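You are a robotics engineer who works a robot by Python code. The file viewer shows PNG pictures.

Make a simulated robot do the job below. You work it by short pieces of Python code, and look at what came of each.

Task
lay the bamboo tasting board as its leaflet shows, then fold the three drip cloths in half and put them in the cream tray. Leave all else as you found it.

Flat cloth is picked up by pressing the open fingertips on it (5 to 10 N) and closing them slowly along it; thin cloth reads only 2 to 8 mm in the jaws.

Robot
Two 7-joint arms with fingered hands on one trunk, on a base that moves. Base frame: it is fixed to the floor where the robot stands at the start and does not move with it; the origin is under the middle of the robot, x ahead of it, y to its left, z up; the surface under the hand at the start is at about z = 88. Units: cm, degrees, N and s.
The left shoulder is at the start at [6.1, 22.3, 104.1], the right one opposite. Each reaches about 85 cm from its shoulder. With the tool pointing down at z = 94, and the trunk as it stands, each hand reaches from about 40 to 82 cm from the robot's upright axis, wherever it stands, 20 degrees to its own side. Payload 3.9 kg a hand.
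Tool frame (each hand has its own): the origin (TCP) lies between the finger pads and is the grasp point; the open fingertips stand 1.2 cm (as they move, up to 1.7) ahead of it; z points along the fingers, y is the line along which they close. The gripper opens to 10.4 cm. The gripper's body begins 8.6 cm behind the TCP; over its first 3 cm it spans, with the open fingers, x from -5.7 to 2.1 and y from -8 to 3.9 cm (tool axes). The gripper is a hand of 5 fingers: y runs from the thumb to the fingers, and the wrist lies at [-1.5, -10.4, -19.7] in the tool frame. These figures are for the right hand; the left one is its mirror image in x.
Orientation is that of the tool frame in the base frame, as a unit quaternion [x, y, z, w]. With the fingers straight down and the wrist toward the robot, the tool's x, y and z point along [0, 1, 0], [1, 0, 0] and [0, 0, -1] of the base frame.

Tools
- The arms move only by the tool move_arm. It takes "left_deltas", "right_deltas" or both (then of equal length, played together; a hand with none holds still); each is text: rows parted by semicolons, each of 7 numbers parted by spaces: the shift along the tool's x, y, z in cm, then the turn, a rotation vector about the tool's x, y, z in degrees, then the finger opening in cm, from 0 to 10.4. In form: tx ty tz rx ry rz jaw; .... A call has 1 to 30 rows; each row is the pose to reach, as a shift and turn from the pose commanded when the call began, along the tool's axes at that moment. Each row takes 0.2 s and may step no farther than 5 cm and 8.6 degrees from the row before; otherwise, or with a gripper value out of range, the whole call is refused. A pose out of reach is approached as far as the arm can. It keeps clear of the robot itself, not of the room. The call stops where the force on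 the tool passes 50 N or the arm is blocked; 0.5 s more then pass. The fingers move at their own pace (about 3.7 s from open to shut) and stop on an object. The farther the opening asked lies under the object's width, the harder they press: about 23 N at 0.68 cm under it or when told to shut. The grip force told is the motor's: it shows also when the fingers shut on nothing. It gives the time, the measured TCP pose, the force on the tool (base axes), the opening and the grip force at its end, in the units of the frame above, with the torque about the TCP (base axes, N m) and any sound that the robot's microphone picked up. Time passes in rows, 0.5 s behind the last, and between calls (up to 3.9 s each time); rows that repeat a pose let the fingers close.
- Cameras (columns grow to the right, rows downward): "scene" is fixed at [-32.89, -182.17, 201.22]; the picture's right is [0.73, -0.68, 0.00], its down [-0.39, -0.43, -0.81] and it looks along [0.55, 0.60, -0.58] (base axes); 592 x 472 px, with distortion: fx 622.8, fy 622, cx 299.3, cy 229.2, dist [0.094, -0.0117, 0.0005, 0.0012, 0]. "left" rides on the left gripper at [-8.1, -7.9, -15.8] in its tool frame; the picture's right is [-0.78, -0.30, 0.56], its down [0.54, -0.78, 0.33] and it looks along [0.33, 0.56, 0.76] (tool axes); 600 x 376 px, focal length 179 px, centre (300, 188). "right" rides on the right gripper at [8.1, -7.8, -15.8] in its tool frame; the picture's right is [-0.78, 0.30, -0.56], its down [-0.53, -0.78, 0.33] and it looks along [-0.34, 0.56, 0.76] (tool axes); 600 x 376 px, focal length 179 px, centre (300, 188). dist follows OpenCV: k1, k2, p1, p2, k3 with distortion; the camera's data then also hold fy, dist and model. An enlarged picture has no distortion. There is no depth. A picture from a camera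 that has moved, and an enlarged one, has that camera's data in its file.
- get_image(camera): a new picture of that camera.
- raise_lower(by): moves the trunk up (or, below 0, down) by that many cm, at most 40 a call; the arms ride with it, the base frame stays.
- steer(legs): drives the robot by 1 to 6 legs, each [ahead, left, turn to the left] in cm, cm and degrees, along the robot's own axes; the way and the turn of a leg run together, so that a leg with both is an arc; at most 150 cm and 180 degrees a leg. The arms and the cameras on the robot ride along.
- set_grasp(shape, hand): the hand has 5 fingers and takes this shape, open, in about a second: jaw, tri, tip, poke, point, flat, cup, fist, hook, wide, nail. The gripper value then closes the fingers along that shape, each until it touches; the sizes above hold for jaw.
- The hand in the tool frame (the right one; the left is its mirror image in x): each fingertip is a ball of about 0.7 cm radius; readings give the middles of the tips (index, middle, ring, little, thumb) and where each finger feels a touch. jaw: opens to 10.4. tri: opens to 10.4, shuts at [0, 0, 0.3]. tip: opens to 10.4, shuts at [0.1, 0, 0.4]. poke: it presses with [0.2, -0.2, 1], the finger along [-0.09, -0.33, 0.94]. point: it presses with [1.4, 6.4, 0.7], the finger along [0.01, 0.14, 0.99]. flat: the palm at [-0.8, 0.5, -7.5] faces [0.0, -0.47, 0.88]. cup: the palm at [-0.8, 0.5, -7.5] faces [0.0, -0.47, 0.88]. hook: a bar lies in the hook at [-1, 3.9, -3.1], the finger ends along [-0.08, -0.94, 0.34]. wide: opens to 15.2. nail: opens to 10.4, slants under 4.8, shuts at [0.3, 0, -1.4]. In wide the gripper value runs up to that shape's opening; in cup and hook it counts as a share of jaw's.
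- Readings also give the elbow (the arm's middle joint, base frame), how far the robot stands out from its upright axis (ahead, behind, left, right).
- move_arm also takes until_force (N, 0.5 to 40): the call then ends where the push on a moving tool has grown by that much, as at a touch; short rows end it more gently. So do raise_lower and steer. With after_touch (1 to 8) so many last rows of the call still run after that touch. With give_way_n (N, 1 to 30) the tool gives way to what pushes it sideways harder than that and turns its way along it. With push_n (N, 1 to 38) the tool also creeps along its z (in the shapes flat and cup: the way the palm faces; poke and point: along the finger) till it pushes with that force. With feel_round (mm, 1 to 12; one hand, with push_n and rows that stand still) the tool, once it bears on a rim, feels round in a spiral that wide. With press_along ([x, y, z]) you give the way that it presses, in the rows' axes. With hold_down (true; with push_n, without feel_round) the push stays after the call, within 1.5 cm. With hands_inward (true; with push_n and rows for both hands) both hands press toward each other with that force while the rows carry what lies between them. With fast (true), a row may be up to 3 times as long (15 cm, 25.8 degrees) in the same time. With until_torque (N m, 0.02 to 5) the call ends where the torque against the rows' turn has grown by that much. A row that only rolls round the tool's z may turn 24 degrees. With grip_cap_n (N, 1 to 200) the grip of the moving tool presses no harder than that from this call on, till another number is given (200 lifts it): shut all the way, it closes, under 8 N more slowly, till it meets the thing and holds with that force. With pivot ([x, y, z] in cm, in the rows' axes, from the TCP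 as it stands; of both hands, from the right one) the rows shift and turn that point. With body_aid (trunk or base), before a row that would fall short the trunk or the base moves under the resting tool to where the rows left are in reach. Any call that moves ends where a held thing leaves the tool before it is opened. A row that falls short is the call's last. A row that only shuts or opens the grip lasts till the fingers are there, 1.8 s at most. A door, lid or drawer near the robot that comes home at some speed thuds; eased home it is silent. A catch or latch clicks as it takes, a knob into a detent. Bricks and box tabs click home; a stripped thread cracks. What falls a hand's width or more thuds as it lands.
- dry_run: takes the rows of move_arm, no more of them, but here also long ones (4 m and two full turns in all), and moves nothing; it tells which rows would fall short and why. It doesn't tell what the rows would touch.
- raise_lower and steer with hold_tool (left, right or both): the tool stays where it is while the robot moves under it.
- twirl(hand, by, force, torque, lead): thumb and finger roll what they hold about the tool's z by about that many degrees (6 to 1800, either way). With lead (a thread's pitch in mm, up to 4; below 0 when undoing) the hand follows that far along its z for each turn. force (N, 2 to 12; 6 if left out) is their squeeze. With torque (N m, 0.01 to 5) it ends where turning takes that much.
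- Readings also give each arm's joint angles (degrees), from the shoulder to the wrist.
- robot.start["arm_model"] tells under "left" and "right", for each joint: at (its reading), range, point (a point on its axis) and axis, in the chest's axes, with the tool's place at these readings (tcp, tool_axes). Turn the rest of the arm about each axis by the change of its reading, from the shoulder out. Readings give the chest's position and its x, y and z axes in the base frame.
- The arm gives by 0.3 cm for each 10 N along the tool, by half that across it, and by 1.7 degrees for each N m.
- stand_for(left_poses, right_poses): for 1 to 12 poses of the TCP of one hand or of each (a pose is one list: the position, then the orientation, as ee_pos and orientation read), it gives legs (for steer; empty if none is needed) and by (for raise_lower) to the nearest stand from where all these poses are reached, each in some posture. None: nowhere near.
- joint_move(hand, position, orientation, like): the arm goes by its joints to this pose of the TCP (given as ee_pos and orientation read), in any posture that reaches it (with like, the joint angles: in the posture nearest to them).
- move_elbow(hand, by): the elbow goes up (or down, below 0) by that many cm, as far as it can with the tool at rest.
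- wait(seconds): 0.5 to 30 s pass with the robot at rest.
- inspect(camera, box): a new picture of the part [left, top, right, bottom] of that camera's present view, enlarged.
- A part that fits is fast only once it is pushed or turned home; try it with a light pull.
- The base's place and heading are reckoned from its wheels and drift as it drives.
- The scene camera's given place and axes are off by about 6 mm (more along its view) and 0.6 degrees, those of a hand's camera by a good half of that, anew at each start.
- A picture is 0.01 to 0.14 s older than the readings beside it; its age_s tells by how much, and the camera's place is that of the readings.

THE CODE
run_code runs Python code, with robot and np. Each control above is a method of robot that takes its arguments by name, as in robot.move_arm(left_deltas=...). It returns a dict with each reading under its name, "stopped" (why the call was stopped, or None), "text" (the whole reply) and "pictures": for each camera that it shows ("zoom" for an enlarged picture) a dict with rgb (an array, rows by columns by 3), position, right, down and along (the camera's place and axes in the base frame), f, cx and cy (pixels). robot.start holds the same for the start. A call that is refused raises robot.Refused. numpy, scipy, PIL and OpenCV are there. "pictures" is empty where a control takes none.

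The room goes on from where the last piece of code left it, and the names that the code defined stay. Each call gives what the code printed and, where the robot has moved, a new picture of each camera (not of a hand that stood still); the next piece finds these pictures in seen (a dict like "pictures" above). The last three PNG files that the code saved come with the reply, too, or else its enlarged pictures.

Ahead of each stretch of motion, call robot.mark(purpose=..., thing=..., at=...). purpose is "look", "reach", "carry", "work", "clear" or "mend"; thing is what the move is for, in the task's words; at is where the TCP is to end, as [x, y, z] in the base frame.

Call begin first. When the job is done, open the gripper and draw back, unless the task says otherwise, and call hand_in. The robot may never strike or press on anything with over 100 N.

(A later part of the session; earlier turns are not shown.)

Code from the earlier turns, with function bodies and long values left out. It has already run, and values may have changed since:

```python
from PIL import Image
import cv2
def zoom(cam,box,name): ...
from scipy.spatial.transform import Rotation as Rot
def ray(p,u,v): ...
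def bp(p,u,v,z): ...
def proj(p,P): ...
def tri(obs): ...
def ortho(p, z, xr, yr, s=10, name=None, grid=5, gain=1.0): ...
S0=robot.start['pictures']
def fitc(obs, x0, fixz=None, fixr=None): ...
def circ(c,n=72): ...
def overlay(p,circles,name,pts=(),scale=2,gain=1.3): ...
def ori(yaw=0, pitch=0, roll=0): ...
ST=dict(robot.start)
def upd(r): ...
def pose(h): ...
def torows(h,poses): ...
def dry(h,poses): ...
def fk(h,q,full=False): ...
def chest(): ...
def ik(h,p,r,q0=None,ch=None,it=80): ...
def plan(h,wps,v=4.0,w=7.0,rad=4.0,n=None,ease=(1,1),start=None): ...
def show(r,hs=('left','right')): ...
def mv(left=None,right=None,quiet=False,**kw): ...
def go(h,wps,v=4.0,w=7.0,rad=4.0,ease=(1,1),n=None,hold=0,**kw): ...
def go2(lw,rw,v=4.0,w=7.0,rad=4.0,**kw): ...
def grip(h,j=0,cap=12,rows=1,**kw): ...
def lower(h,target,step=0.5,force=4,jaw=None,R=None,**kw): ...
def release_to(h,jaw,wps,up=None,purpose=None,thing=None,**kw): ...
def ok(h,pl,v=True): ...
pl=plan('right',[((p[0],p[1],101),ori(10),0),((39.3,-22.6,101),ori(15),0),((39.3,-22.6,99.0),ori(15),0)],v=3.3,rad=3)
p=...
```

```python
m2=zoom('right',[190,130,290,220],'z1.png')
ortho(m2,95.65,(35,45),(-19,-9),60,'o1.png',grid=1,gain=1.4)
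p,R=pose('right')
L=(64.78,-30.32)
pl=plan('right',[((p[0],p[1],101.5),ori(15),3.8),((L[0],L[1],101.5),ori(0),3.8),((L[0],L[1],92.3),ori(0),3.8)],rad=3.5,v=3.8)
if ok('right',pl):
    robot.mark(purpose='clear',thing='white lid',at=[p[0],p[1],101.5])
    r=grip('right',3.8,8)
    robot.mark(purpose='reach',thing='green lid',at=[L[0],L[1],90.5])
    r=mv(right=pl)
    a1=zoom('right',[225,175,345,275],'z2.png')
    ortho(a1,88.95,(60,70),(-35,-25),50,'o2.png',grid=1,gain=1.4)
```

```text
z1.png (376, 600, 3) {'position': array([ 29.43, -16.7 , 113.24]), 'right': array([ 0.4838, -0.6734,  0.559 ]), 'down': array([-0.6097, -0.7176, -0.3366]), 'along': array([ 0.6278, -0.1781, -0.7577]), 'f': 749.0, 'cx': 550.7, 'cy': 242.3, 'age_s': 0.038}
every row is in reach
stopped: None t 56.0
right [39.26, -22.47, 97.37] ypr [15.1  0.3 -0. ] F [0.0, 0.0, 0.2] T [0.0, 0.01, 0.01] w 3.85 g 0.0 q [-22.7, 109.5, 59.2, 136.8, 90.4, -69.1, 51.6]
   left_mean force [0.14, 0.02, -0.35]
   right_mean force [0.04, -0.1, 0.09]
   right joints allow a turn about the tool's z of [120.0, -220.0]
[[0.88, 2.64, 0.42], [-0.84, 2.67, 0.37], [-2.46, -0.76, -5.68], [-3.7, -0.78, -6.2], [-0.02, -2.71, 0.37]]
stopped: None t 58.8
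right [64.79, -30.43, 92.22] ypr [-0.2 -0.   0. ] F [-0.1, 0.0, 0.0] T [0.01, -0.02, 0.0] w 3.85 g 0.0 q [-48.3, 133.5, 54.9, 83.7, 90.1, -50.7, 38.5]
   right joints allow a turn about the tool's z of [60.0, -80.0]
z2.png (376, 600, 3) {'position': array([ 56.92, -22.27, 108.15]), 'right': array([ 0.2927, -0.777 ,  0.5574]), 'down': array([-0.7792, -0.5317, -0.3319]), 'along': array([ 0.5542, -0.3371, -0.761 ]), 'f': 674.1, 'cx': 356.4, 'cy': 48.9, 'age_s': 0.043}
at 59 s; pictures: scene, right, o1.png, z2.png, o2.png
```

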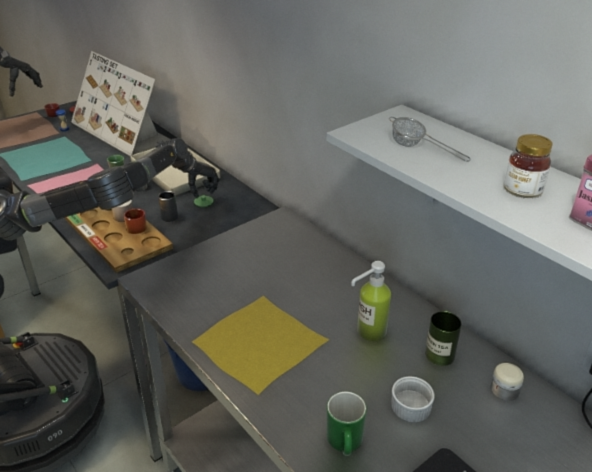

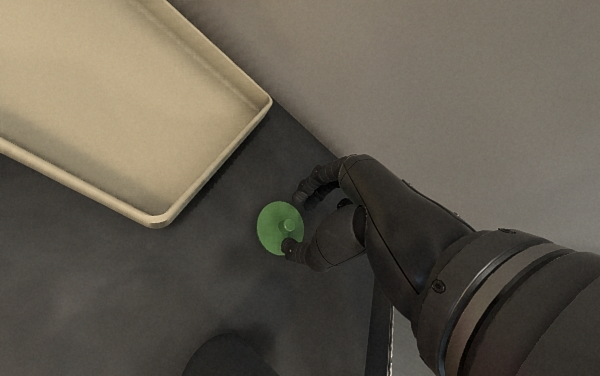

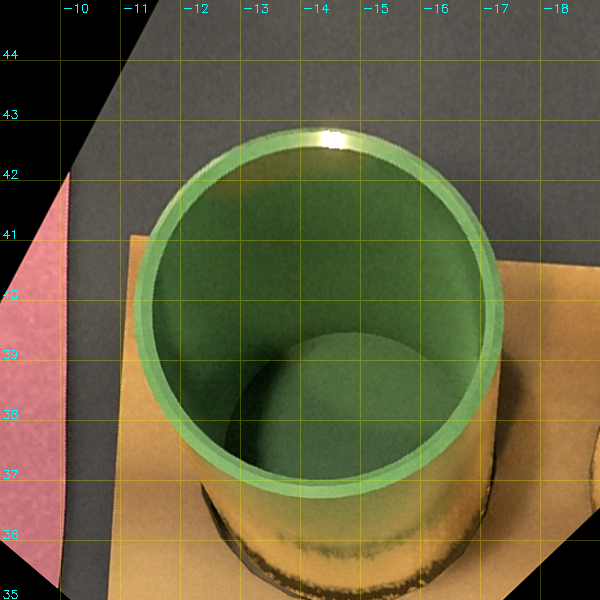

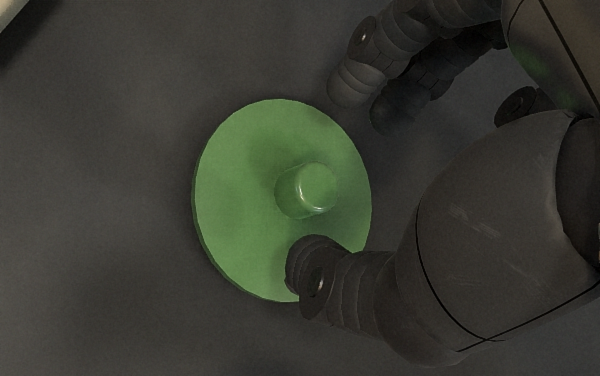

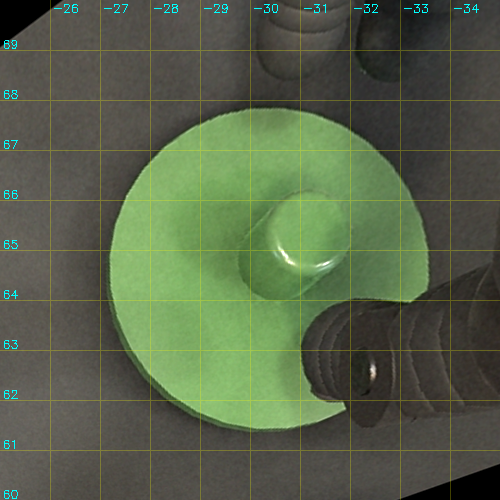

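```python
r=go('right',[((64.72,-30.38,90.52),ori(0),3.8)],v=1.0,until_force=3)
r=grip('right',0,8)
assert r.get('right_touch') and sum(t is not None for t in r['right_touch'])==3
p,R=pose('right')
robot.mark(purpose='carry',thing='green lid',at=[39.8,-14.2,97.4])
pl=plan('right',[((p[0],p[1],101.5),ori(0),0),((39.8,-14.2,101.5),ori(22),0),((39.8,-14.2,99.0),ori(22),0)],v=3.8,rad=3.5)
if ok('right',pl):
    r=mv(right=pl)
    a1=zoom('right',[235,175,345,275],'z1.png')
    p,R=pose('right')
    ortho(a1,p[2]-1.57,(35,45),(-19,-9),60,'o1.png',grid=1,gain=1.4)
    ortho(a1,95.7,(35,45),(-19,-9),60,'o2.png',grid=1,gain=1.4)
```

```text
stopped: None t 60.2
right [64.69, -30.41, 90.52] ypr [-0.2 -0.   0. ] F [0.0, 0.1, 0.0] T [-0.01, -0.01, -0.01] w 3.85 g 0.0 q [-49.5, 133.3, 53.9, 84.6, 88.4, -48.8, 40.2]
   right joints allow a turn about the tool's z of [60.0, -80.0]
stopped: None t 62.4
right [64.7, -30.43, 90.52] ypr [-0.2 -0.   0. ] F [0.1, -0.2, 0.0] T [-0.01, -0.02, 0.0] w 0.68 g 8.1 q [-49.5, 133.3, 53.9, 84.6, 88.4, -48.8, 40.2]
   left_mean force [0.36, -0.34, -0.2]
   right_mean force [0.0, 0.0, 0.04]
   right_touch [[0.58, 0.44, 0.36], [-0.58, 0.5, 0.51], None, None, [0.11, -0.82, 0.29]]
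   right joints allow a turn about the tool's z of [60.0, -80.0]
[[0.84, 0.94, 0.33], [-0.91, 0.86, 0.42], [-2.36, -0.74, -6.11], [-3.52, -0.86, -6.74], [0.0, -1.4, 0.25]]
every row is in reach
stopped: None t 65.4
right [39.73, -14.16, 99.03] ypr [22.2 -0.1  0.1] F [-0.2, -0.3, -0.3] T [0.03, -0.02, 0.01] w 0.63 g 7.6 q [-25.5, 126.3, 63.7, 133.6, 94.3, -61.8, 58.1]
   right_touch [[0.52, 0.46, 0.44], [-0.57, 0.48, 0.44], None, None, [0.09, -0.75, 0.28]]
   right joints allow a turn about the tool's z of [60.0, -150.0]
z1.png (376, 600, 3) {'position': array([ 29.36,  -9.6 , 114.97]), 'right': array([ 0.565 , -0.6096,  0.5561]), 'down': array([-0.5202, -0.7863, -0.3334]), 'along': array([ 0.6405, -0.1009, -0.7613]), 'f': 674.1, 'cx': 337.6, 'cy': 48.9, 'age_s': 0.017}
at 65 s; pictures: scene, right, z1.png, o1.png, o2.png
```

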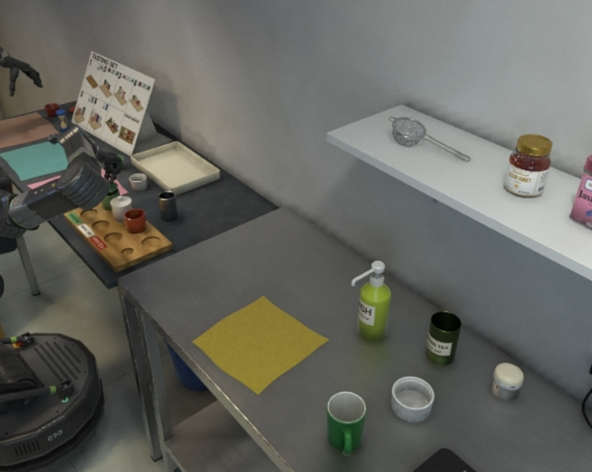

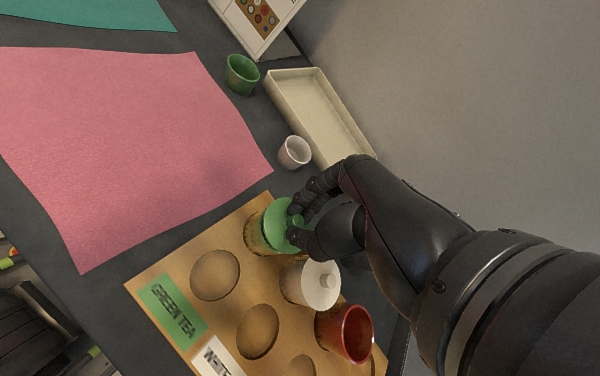

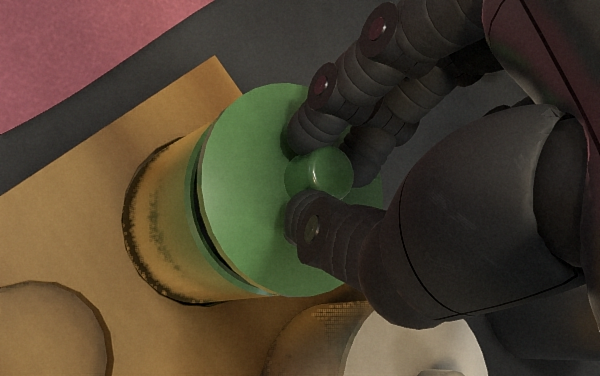

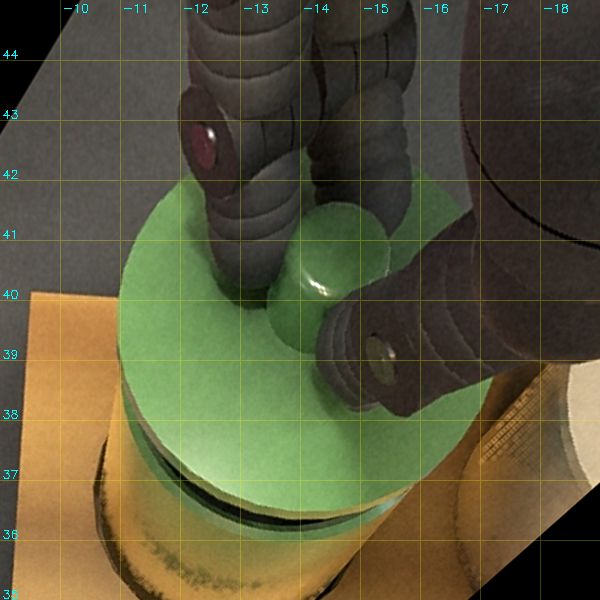

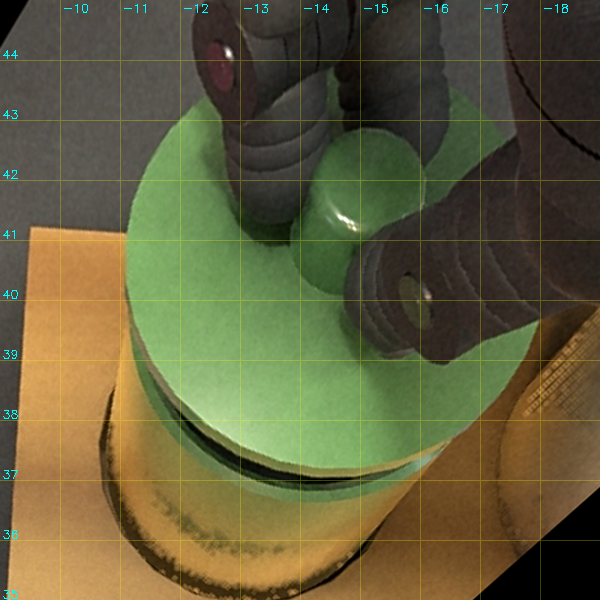

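```python
r=lower('right',(39.73,-14.21,96.9),0.35,2,R=ori(22,0))
l1=zoom('left',[265,140,385,215],'z1.png')
ortho(l1,89.0,(48,72),(42,74),30,'o1.png',grid=2,gain=2.2)
z2=zoom('scene',[30,88,110,152],'z2.png')
```

```text
stopped: stopped in row 7 (right hand): the force on the tool changed by as much as was asked; the commanded pose now lies on the row's line, as far along as the tool got t 67.5
right [39.76, -14.22, 97.33] ypr [22.2 -0.1  0.1] F [0.3, -0.4, 0.2] T [0.02, -0.03, 0.0] w 0.74 g 8.1 q [-26.7, 126.2, 61.8, 135.3, 90.7, -60.1, 60.2]
   right_touch [[0.57, 0.49, 0.41], [-0.39, 0.54, 0.45], None, None, [0.17, -0.88, 0.3]]
   right joints allow a turn about the tool's z of [60.0, -150.0]
   stopped in row 7 (right hand) the force on the tool changed by as much as was asked; the commanded pose now lies on the row's line, as far along as the tool got
z1.png (376, 600, 3) {'position': array([ 40.61,  47.89, 121.93]), 'right': array([-0.1597, -0.817 , -0.5541]), 'down': array([-0.8589,  0.3917, -0.33  ]), 'along': array([ 0.4867,  0.4232, -0.7642]), 'f': 896.4, 'cx': 175.0, 'cy': 240.5, 'age_s': 0.018}
z2.png (476, 592, 3) {'position': array([ -32.89, -182.17,  201.22]), 'right': array([ 0.7349, -0.6782,  0.    ]), 'down': array([-0.3934, -0.4263, -0.8146]), 'along': array([ 0.5524,  0.5986, -0.5801]), 'f': 4660.7, 'cx': 1987.8, 'cy': 1045.4, 'age_s': 0.014}
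at 67 s; pictures: scene, right, z1.png, o1.png, z2.png
```

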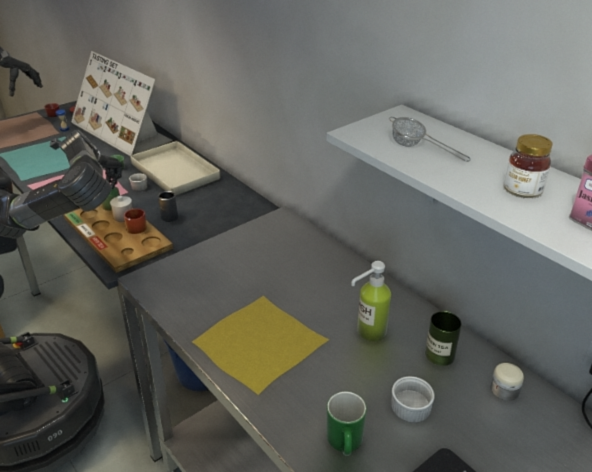

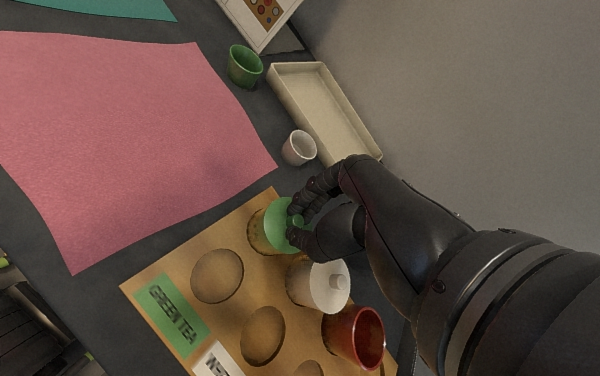

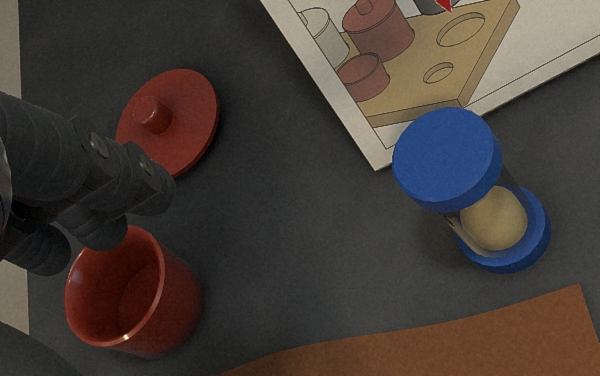

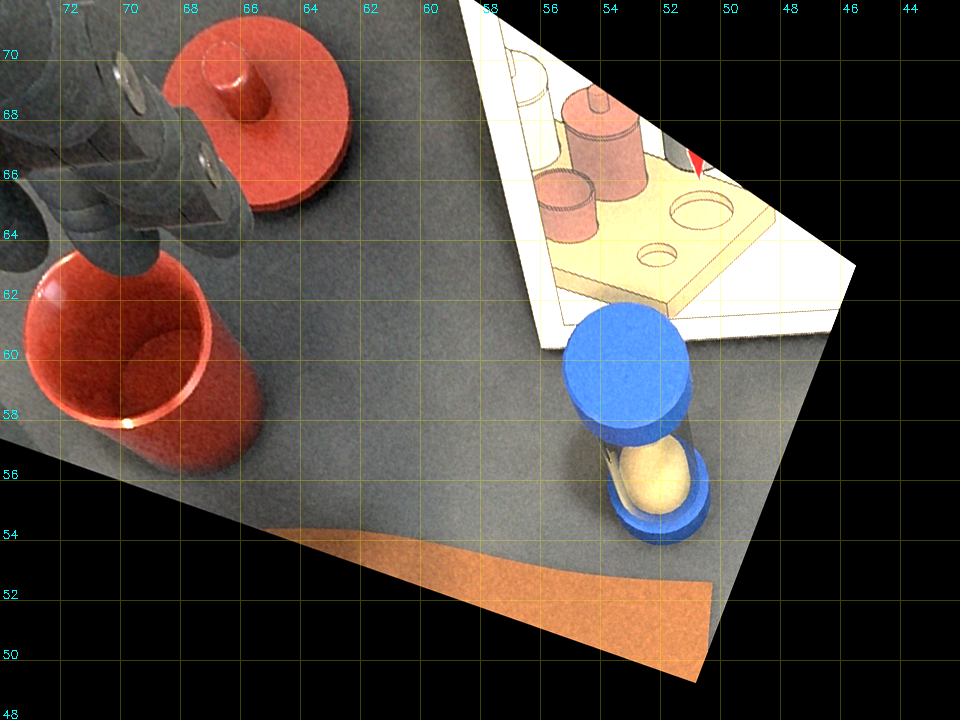

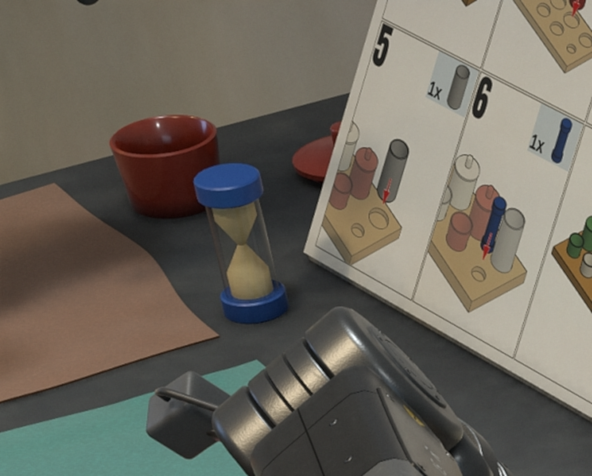

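```python
def P7(p,R): return [float(x) for x in p]+[float(x) for x in R.as_quat()]
def sf(L=None,Rr=None):
    kw={}
    if L: kw['left_poses']=[P7(*a) for a in L]
    if Rr: kw['right_poses']=[P7(*a) for a in Rr]
    r=robot.stand_for(**kw);print(r['text'] if r else r);return r
for yw in (0,15,30):
  for pit in (0,10):
    print(yw,pit,end=' ');ok('left',[(np.array((68.3,65.5,100)),ori(yw,pit),4),(np.array((68.3,65.5,90.5)),ori(yw,pit),4)])
for yw in (0,20):
  print('yaw',yw)
  sf([((68.3,65.5,90.5),ori(yw))])
  sf([((68.3,65.5,90.5),ori(yw)),((68.3,65.5,98),ori(yw)),((58.6,67.7,91),ori(yw)),((38.6,-31.1,97.4),ori(-49)),((38.6,-31.1,102),ori(-49)),((31,-30.6,92.5),ori(-49)),((30.4,-39.8,96),ori(-49))])
# leaflet corners
sc=seen['scene']
print(tri([(S0['scene'],156,78),(S0['left'],156,118)]))
print(bp(sc,92,51,115),bp(sc,71,122,88.4),bp(sc,132,155,88.4))
```

```text
0 0 left hand would fall short: row 1, 2 (row 1: the arm is stretched; short by 7.9 cm and 3.0 degrees; no clear posture reaches the last pose from here; it does with the base 7.1 cm ahead and 7.1 to the left; with body_aid the robot looks for a place from which the rows are in reach)
0 10 left hand would fall short: row 1, 2 (row 1: the arm is stretched; short by 5.2 cm and 3.0 degrees; no clear posture reaches the last pose from here; it does with the base 7.1 cm ahead and 7.1 to the left; it does with the tool turned by [21.0, -21.0, 4.0] degrees about the base axes; with body_aid the robot looks for a place from which the rows are in reach)
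15 0 left hand would fall short: row 1, 2 (row 1: the arm is stretched; short by 6.4 cm and 1.0 degrees; no clear posture reaches the last pose from here; it does with the base 7.1 cm ahead and 7.1 to the left; it does with the tool turned by [26.0, -15.0, 0.0] degrees about the base axes; with body_aid the robot looks for a place from which the rows are in reach)
15 10 left hand would fall short: row 1, 2 (row 1: the arm is stretched; short by 2.5 cm and 1.0 degrees; the last pose is in reach with the trunk moved by -5.0 cm; with body_aid the robot looks for a place from which the rows are in reach)
30 0 left hand would fall short: row 1, 2 (row 1: the arm is stretched; short by 5.1 cm and 4.0 degrees; no clear posture reaches the last pose from here; it does with the base 10.0 cm ahead and 0.0 to the left; it does with the tool turned by [29.0, -8.0, 0.0] degrees about the base axes; with body_aid the robot looks for a place from which the rows are in reach)
30 10 left hand would fall short: row 1 (row 1: the arm is stretched; short by 0.5 cm and 0.0 degrees; another posture of the arm reaches the last pose; with body_aid the robot looks for a place from which the rows are in reach)
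yaw 0
legs: [[7.5, 22.5, 0.0]]
by: 0.0
legs: [[7.5, 15.0, 0.0], [0.0, 0.0, -60.0]]
by: 20.0
yaw 20
legs: [[7.5, 22.5, 0.0]]
by: 0.0
legs: [[15.0, 0.0, 0.0], [0.0, 0.0, -30.0]]
by: 20.0
(array([ 76.42008366,  13.27490607, 113.99753984]), [array([-0.6, -1. ]), array([2.9, 0.3])])
[ 71.0774467   49.44786577 115.        ] [57.41530402 52.0087922  88.4       ] [61.11390313 11.48491401 88.4       ]
at 67 s; pictures: scene
```

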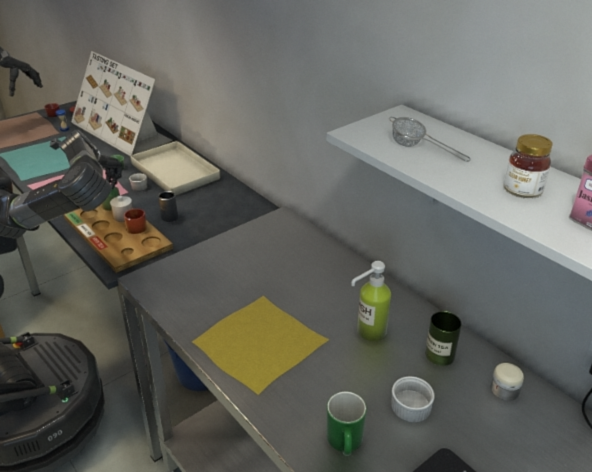

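```python
p,R=pose('right')
pl=plan('right',[((p[0],p[1],104),ori(22),3.8),((42,-42,106),ori(0),7.5)],rad=4,v=3.8)
if ok('right',pl):
    robot.mark(purpose='clear',thing='green lid',at=[42,-42,106])
    r=grip('right',3.8,8)
    r=mv(right=pl)
def rotp(th,p,yaw,pit=0,dx=0,dy=0):
    c=np.array([-0.31,0,0]);q=Rot.from_euler('z',-th,degrees=True).apply(np.array(p,float)-c-[dx,dy,0])+c
    return (q,ori(yaw-th,pit),4)
for th in (-20,-30,-40):
    print('== turn',th)
    for yw,pit in ((10,0),(25,0),(25,6)):
        print('lid',yw,pit,end=' ');ok('left',[rotp(th,(68.3,65.5,97),yw,pit),rotp(th,(68.3,65.5,90.5),yw,pit)])
    for nm,q in (('B3',(38.6,-31.1,97.4)),('F3',(31,-30.6,92.5)),('F4',(30.4,-39.8,96)),('F1',(32.1,-13.7,92.5))):
        print(nm,end=' ');ok('left',[rotp(th,(48,10,104),-15),rotp(th,(q[0],q[1],104),-49),rotp(th,q,-49)])
```

```text
every row is in reach
stopped: None t 69.2
right [39.75, -14.2, 97.33] ypr [22.2 -0.1  0.1] F [0.0, -0.1, 0.0] T [0.02, -0.01, 0.0] w 3.74 g 0.0 q [-26.7, 126.2, 61.8, 135.3, 90.7, -60.1, 60.1]
   left_mean force [0.36, -0.16, 0.21]
   right_mean force [0.06, -0.16, 0.03]
   right joints allow a turn about the tool's z of [60.0, -150.0]
[[0.94, 2.61, 0.36], [-0.89, 2.69, 0.42], [-2.58, -0.69, -5.61], [-3.65, -0.79, -6.31], [-0.04, -2.73, 0.37]]
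stopped: None t 72.8
right [41.83, -42.05, 105.99] ypr [-0.3  0.3  0. ] F [0.2, 0.0, -0.1] T [0.0, 0.01, 0.01] w 7.46 g 0.1 q [-9.2, 95.9, 57.8, 110.4, 93.3, -89.8, 25.6]
   right joints allow a turn about the tool's z of [140.0, -110.0]
== turn -20
lid 10 0 left hand would fall short: row 1, 2 (row 1: the arm is stretched; short by 3.6 cm and 2.0 degrees; no clear posture reaches the last pose from here; it does with the base 7.1 cm ahead and 7.1 to the left; it does with the tool turned by [29.0, -8.0, 0.0] degrees about the base axes; with body_aid the robot looks for a place from which the rows are in reach)
lid 25 0 left hand would fall short: row 1 (row 1: the arm is stretched; short by 1.2 cm and 1.0 degrees; another posture of the arm reaches the last pose; with body_aid the robot looks for a place from which the rows are in reach)
lid 25 6 every row is in reach
B3 every row is in reach
F3 every row is in reach
F4 left hand would fall short: row 2 (row 2: the arm would meet the robot's body; short by 1.2 cm and 1.0 degrees; another posture of the arm reaches the last pose; with body_aid the robot looks for a place from which the rows are in reach)
F1 every row is in reach
== turn -30
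lid 10 0 left hand would fall short: row 1, 2 (row 1: the arm is stretched; short by 4.0 cm and 3.0 degrees; no clear posture reaches the last pose from here; it does with the base 7.1 cm ahead and 7.1 to the left; it does with the tool turned by [23.0, 19.0, 0.0] degrees about the base axes; with body_aid the robot looks for a place from which the rows are in reach)
lid 25 0 left hand would fall short: row 1 (row 1: the arm is stretched; short by 0.9 cm and 1.0 degrees; another posture of the arm reaches the last pose; with body_aid the robot looks for a place from which the rows are in reach)
lid 25 6 every row is in reach
B3 every row is in reach
F3 every row is in reach
F4 every row is in reach
F1 every row is in reach
== turn -40
lid 10 0 left hand would fall short: row 1, 2 (row 1: joint 1 at its end (1 is at the shoulder); short by 5.6 cm and 5.0 degrees; no clear posture reaches the last pose from here; it does with the base 0.0 cm ahead and 10.0 to the left; it does with the tool turned by [30.0, 3.0, 0.0] degrees about the base axes; with body_aid the robot looks for a place from which the rows are in reach)
lid 25 0 left hand would fall short: row 1, 2 (row 1: the arm is stretched; short by 3.0 cm and 3.0 degrees; the last pose is in reach with the trunk moved by 5.0 cm; with body_aid the robot looks for a place from which the rows are in reach)
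lid 25 6 every row is in reach
B3 every row is in reach
F3 every row is in reach
F4 every row is in reach
F1 left hand would fall short: row 3 (row 3: joint 4 at its end (1 is at the shoulder); short by 4.9 cm and 0.0 degrees; the last pose is in reach with the trunk moved by -10.0 cm; with body_aid the robot looks for a place from which the rows are in reach)
at 73 s; pictures: scene, right
```

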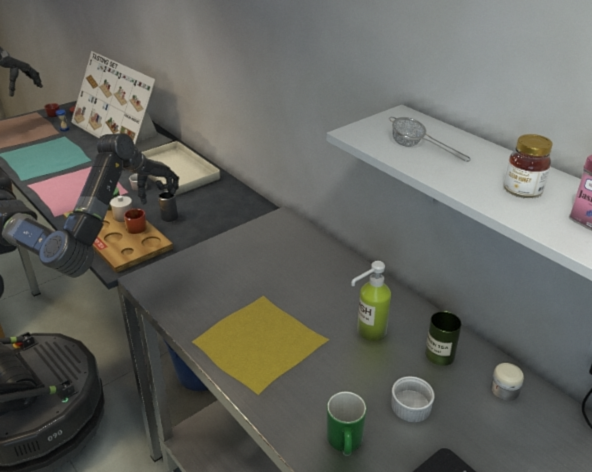

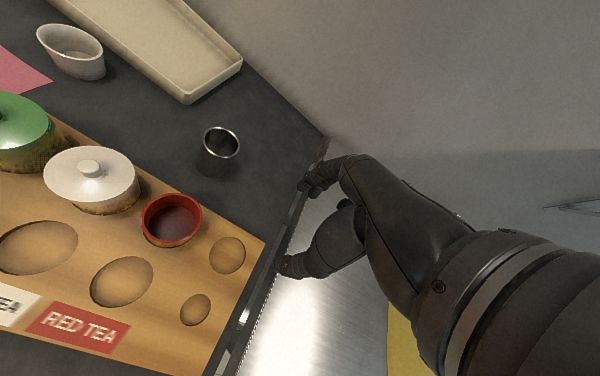

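```python
zb=zoom('scene',[0,200,230,472],'z1.png')
ortho(seen['scene'],22,(-45,60),(-70,50),7,'o1.png',grid=10,gain=2)
print(ST['right_elbow'],ST['left_elbow'],ST['stands out'])
```

```text
z1.png (476, 592, 3) {'position': array([ -32.89, -182.17,  201.22]), 'right': array([ 0.7349, -0.6782,  0.    ]), 'down': array([-0.3934, -0.4263, -0.8146]), 'along': array([ 0.5524,  0.5986, -0.5801]), 'f': 1103.8, 'cx': 530.6, 'cy': 51.7, 'age_s': 0.045}
[8.8, -54.7, 108.6] [12.4, 54.4, 107.4] [54.0, 43.0, 64.0, 61.0]
at 73 s; pictures: z1.png, o1.png
```

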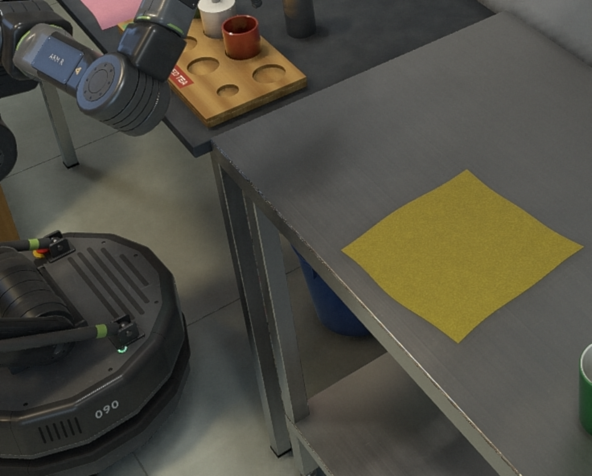

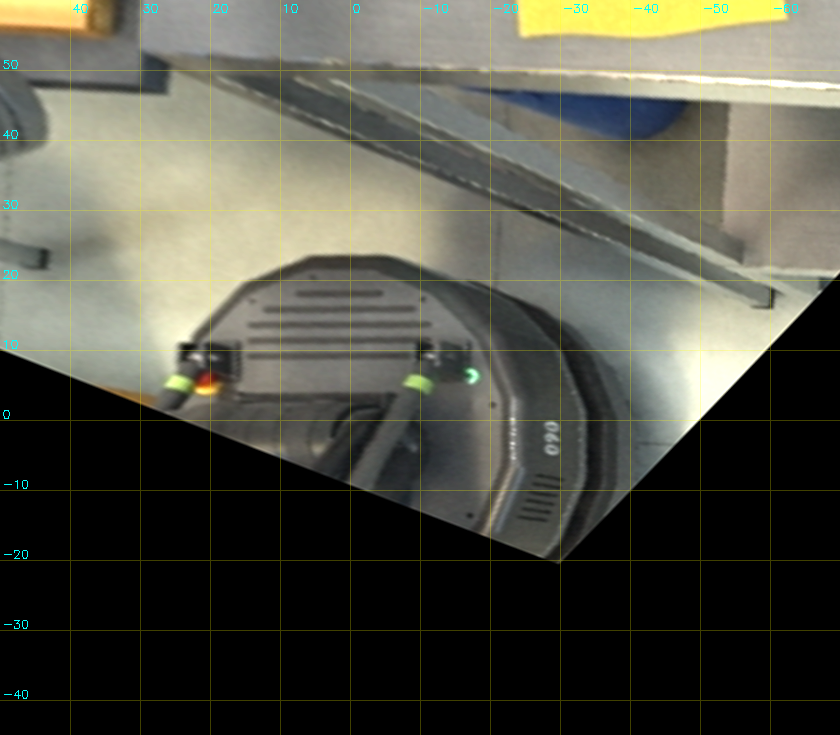

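```python
robot.mark(purpose='reach',thing='red lid',at=[68.3,65.5,90.5])
r=upd(robot.steer(legs=[[0,0,-27]],hold_tool='left'));show(r);print(r['robot x, y, heading'],r['chest position'],r['chest axes'],r['left_elbow'],r['right_elbow'])
r=upd(robot.set_grasp(shape='tri',hand='left'));print(r['left_fingertips'])
l2=zoom('left',[265,140,385,215],'z1.png')
ortho(l2,89.0,(48,72),(42,74),30,'o1.png',grid=2,gain=2.2)
```

```text
stopped: None t 77.0
left [46.36, 57.46, 106.01] ypr [10.3 -0.3 -0.1] F [0.1, -1.0, 0.0] T [0.14, 0.02, 0.07] w 10.37 g 0.2 q [129.0, 110.1, -53.5, 83.2, 66.1, -112.8, -6.4]
right [18.48, -56.26, 106.07] ypr [-26.9   0.4   0. ] F [-0.2, 0.1, 0.0] T [-0.01, -0.03, 0.0] w 7.46 g 0.0 q [-9.1, 96.1, 57.9, 110.2, 93.4, -89.8, 25.6]
[-0.12, 0.17, -26.7] [1.93, -0.9, 104.76] [[0.8794, -0.4412, -0.1788], [0.4484, 0.8938, -0.0006], [0.1601, -0.0797, 0.9839]] [21.4, 49.3, 100.51] [-16.6, -52.9, 108.6]
[[-0.95, 5.75, 0.3], [0.88, 5.89, 0.37], [2.49, -0.72, -5.12], [3.74, -0.87, -5.61], [-0.07, -5.97, 0.14]]
z1.png (376, 600, 3) {'position': array([ 40.15,  48.11, 122.04]), 'right': array([-0.1558, -0.8174, -0.5547]), 'down': array([-0.8608,  0.3878, -0.3297]), 'along': array([ 0.4845,  0.4261, -0.7639]), 'f': 896.4, 'cx': 175.0, 'cy': 240.5, 'age_s': 0.022}
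at 78 s; pictures: scene, right, left, z1.png, o1.png
```

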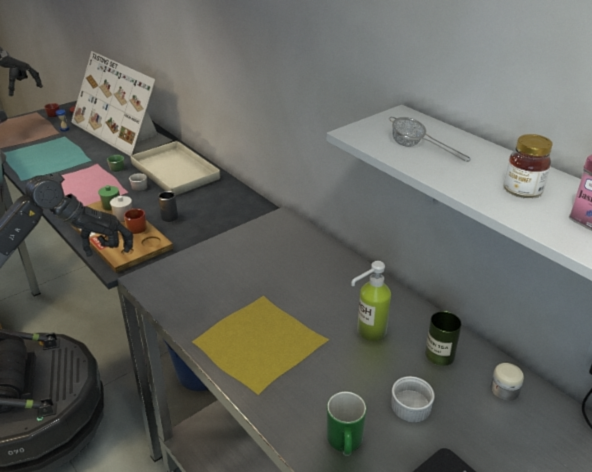

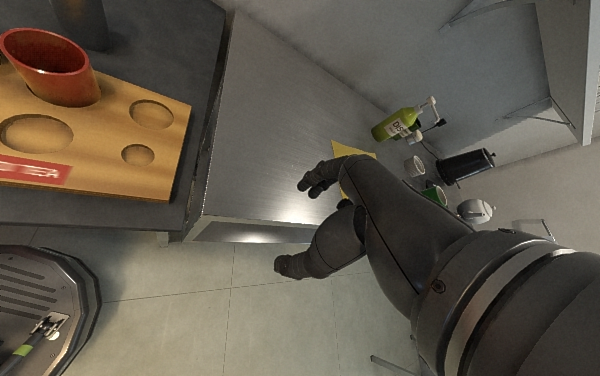

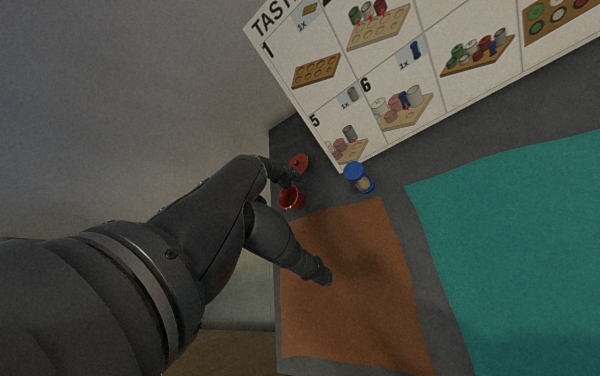

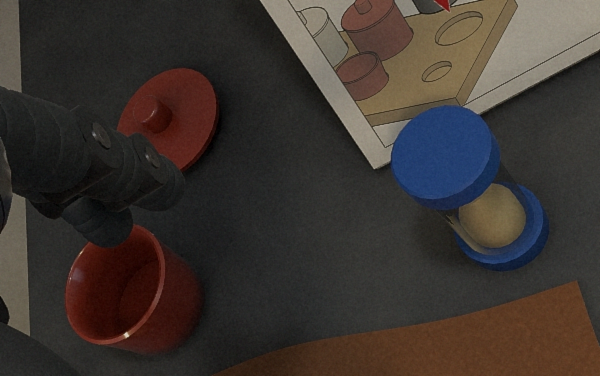

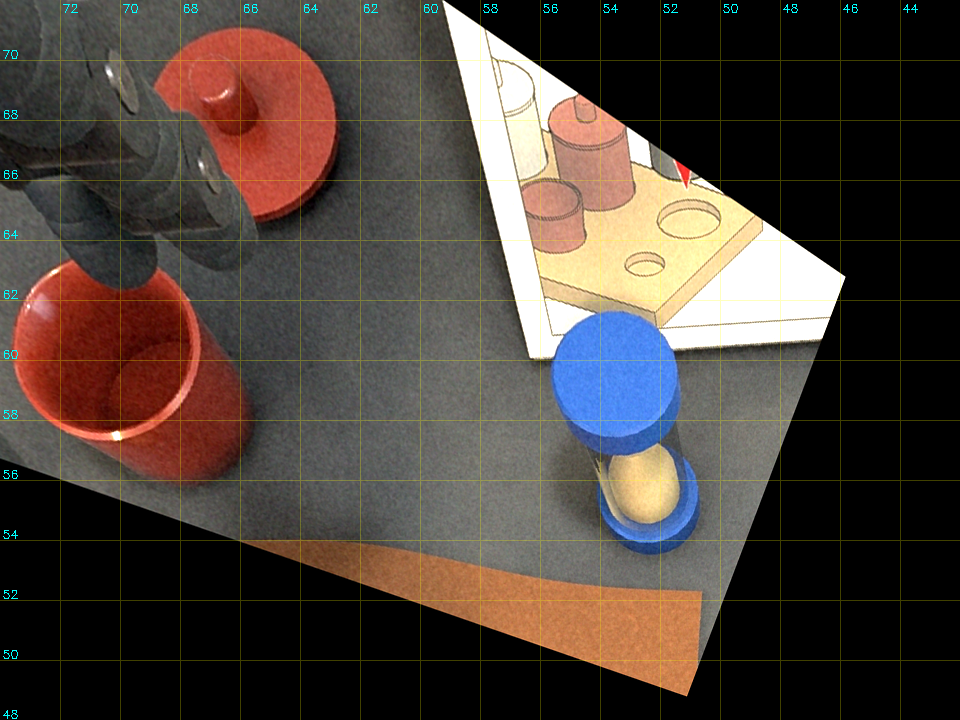

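```python
L=(67.95,65.9)
pl=plan('left',[((L[0]-3,L[1]-1,99.5),ori(24,6),3.6),((L[0],L[1],96),ori(25,6),3.6),((L[0],L[1],93),ori(25,6),3.6)],rad=3,v=3.5)
q=None
for p,R,j in pl:
    q,e=ik('left',p,R,q);c,C=chest();el=c+C@fk('left',q,True)[2][3]
print(np.round(q),e,el)
if ok('left',pl):
    r=mv(left=pl);print(r['left_elbow'],r['left_fingertips'])
    a1=zoom('left',[255,175,375,275],'z2.png')
    ortho(a1,89.0,(63,73),(61,71),50,'o2.png',grid=1,gain=2)
    z2=zoom('scene',[0,50,130,160],'z1.png')
```

```text
[117.  91. -83.  39.  73. -62.  -4.] 0.0005745255579800596 [ 31.06810078  46.32272812 104.56976264]
every row is in reach
stopped: None t 81.2
left [68.13, 65.78, 92.98] ypr [24.9  5.8  0. ] F [-0.5, -1.0, 0.3] T [0.11, -0.03, 0.07] w 3.7 g 0.1 q [109.9, 90.9, -75.4, 37.9, 73.5, -61.7, -4.4]
   left joints allow a turn about the tool's z of [10.0, -70.0]
[31.3, 45.9, 104.8] [[-0.95, 2.54, 0.42], [0.91, 2.47, 0.35], [2.5, -0.71, -5.52], [3.58, -0.81, -6.23], [-0.02, -2.64, 0.32]]
z2.png (376, 600, 3) {'position': array([ 62.99,  54.45, 108.08]), 'right': array([ 0.1104, -0.8044, -0.5837]), 'down': array([-0.8951,  0.1747, -0.4101]), 'along': array([ 0.4318,  0.5678, -0.7008]), 'f': 674.1, 'cx': 243.6, 'cy': 48.9, 'age_s': 0.02}
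z1.png (476, 592, 3) {'position': array([ -32.89, -182.17,  201.22]), 'right': array([ 0.7349, -0.6782,  0.    ]), 'down': array([-0.3934, -0.4263, -0.8146]), 'along': array([ 0.5524,  0.5986, -0.5801]), 'f': 2717.9, 'cx': 1301.3, 'cy': 773.0, 'age_s': 0.016}
at 81 s; pictures: scene, left, z2.png, o2.png, z1.png
```

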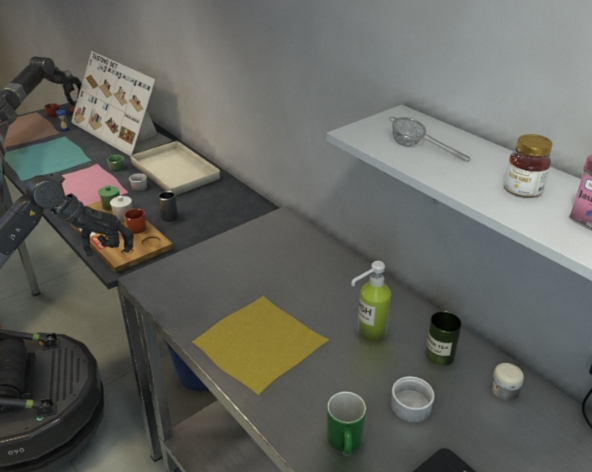

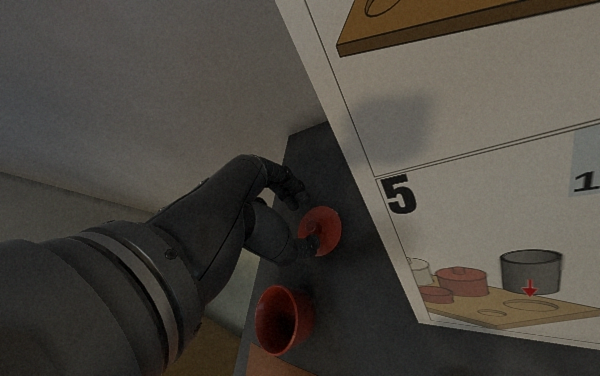

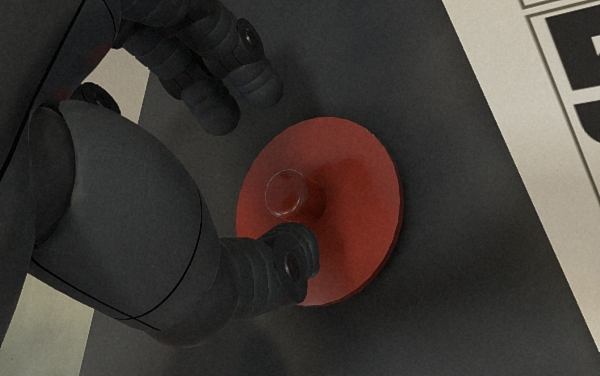

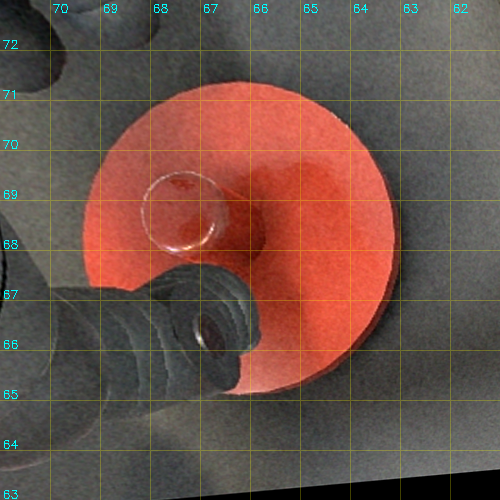

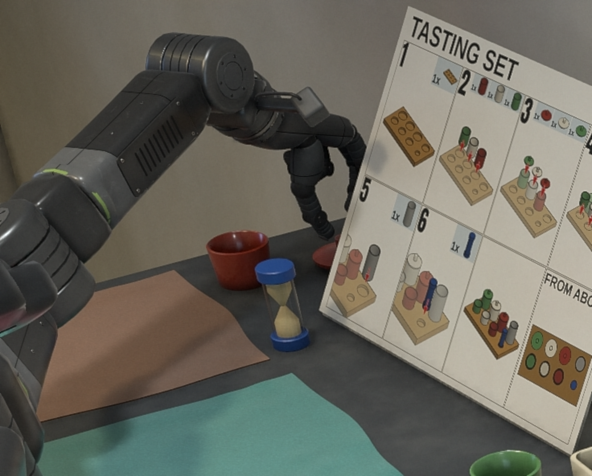

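```python
def tipover(h,z,name,gain=2.5):
    p,R=pose(h);im=cv2.resize(np.clip(z['rgb']*float(gain),0,255).astype(np.uint8),None,fx=2,fy=2,interpolation=cv2.INTER_CUBIC)
    for i,t in enumerate(ST[h+'_fingertips']):
        if i in(2,3):continue
        P=p+R.apply(t);uv=proj(z,P);rr=0.7*z['f']/((P-z['position'])@z['along'])
        cv2.circle(im,(int(uv[0]*2),int(uv[1]*2)),int(rr*2),(0,255,255),1)
    Image.fromarray(im).save(name)
la=zoom('left',[270,175,335,260],'z2.png');tipover('left',la,'t1.png')
ra=zoom('right',[265,165,330,290],'z3.png');tipover('right',ra,'t2.png')
Image.open('t1.png').save('t1.png')
```

```text
z2.png (376, 600, 3) {'position': array([ 62.99,  54.45, 108.08]), 'right': array([ 0.1104, -0.8044, -0.5837]), 'down': array([-0.8951,  0.1747, -0.4101]), 'along': array([ 0.4318,  0.5678, -0.7008]), 'f': 793.1, 'cx': 288.9, 'cy': 57.5, 'age_s': 0.02}
z3.png (376, 600, 3) {'position': array([ 15.13, -45.42, 121.94]), 'right': array([-0.0913, -0.8244,  0.5586]), 'down': array([-0.9329, -0.1253, -0.3375]), 'along': array([ 0.3482, -0.5519, -0.7577]), 'f': 539.3, 'cx': 307.5, 'cy': 69.2, 'age_s': 0.045}
at 81 s; pictures: z3.png, t2.png, t1.png
```

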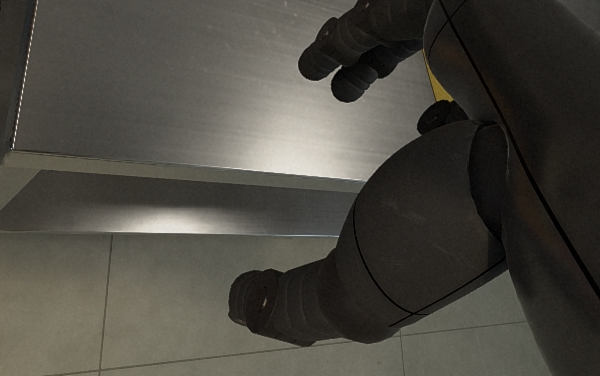

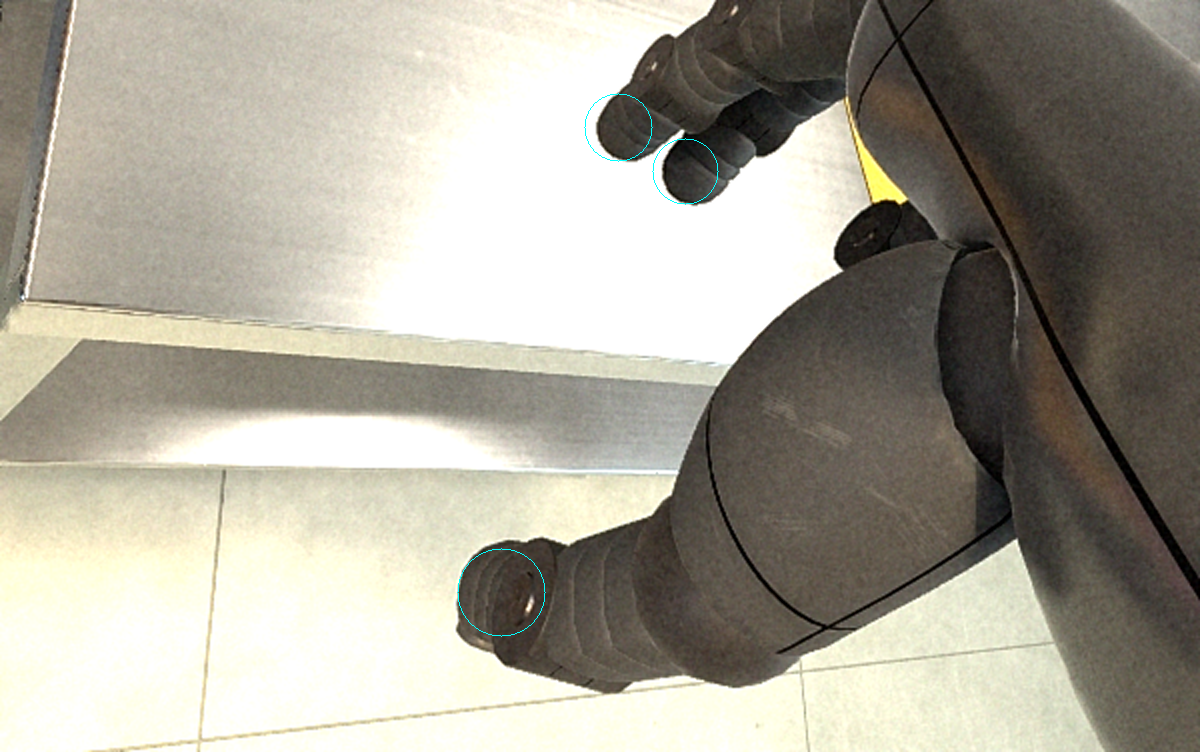

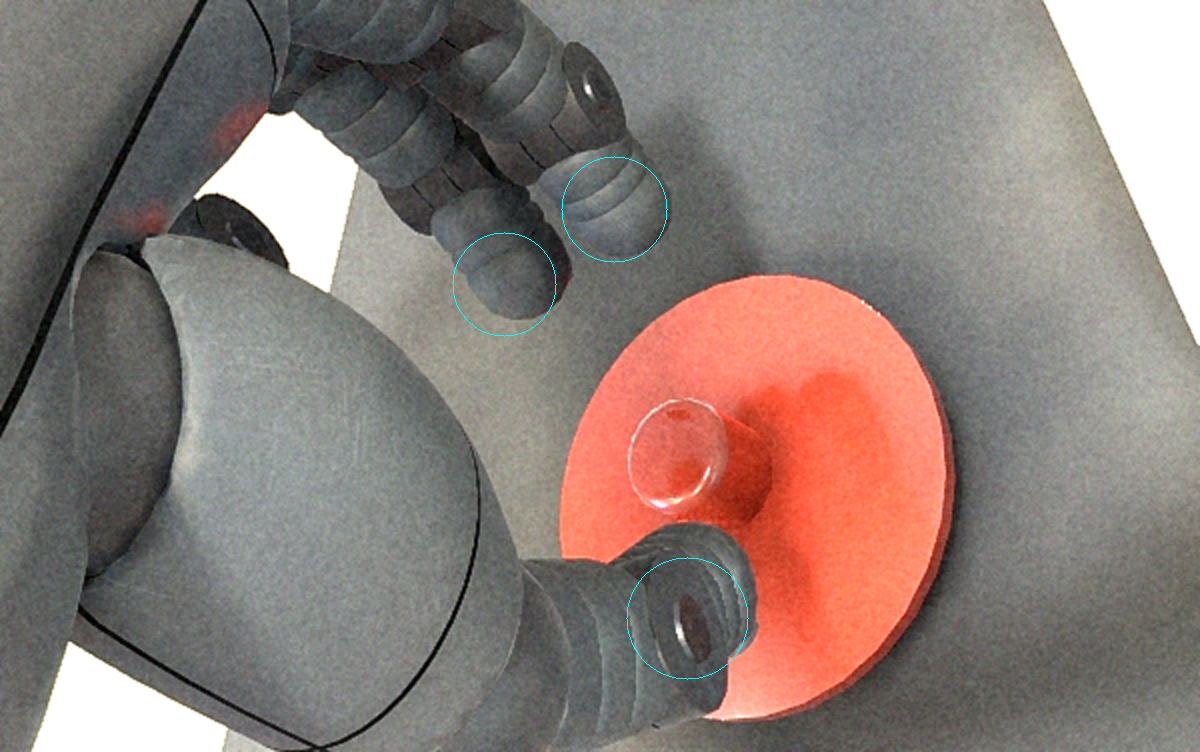

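```python
pl=plan('left',[((68.3,66.7,92.0),ori(25,6),3.6),((68.3,66.7,89.95),ori(25,6),3.6)],rad=1,v=0.7)
if ok('left',pl):
    r=mv(left=pl,until_force=2)
    la=zoom('left',[260,175,345,265],'z2.png')
    z2=zoom('scene',[40,75,110,140],'z1.png')
```

```text
every row is in reach
stopped: stopped in row 7 (left hand): the force on the tool changed by as much as was asked; the commanded pose now lies on the row's line, as far along as the tool got t 83.4
left [68.29, 66.7, 90.59] ypr [24.9  5.8  0. ] F [-0.3, -0.8, 1.3] T [0.1, 0.05, 0.08] w 3.5 g 0.1 q [106.0, 90.1, -77.8, 33.6, 80.0, -57.2, -7.3]
   left_touch [None, None, None, None, [-0.33, -2.99, 1.21]]
   left joints allow a turn about the tool's z of [10.0, -60.0]
   stopped in row 7 (left hand) the force on the tool changed by as much as was asked; the commanded pose now lies on the row's line, as far along as the tool got
z2.png (376, 600, 3) {'position': array([ 63.18,  55.36, 105.68]), 'right': array([ 0.1099, -0.8046, -0.5835]), 'down': array([-0.8955,  0.1747, -0.4095]), 'along': array([ 0.4313,  0.5675, -0.7014]), 'f': 749.0, 'cx': 289.6, 'cy': 54.3, 'age_s': 0.026}
z1.png (476, 592, 3) {'position': array([ -32.89, -182.17,  201.22]), 'right': array([ 0.7349, -0.6782,  0.    ]), 'down': array([-0.3934, -0.4263, -0.8146]), 'along': array([ 0.5524,  0.5986, -0.5801]), 'f': 4596.0, 'cx': 1928.0, 'cy': 1125.2, 'age_s': 0.022}
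at 83 s; pictures: scene, left, z2.png, z1.png
```

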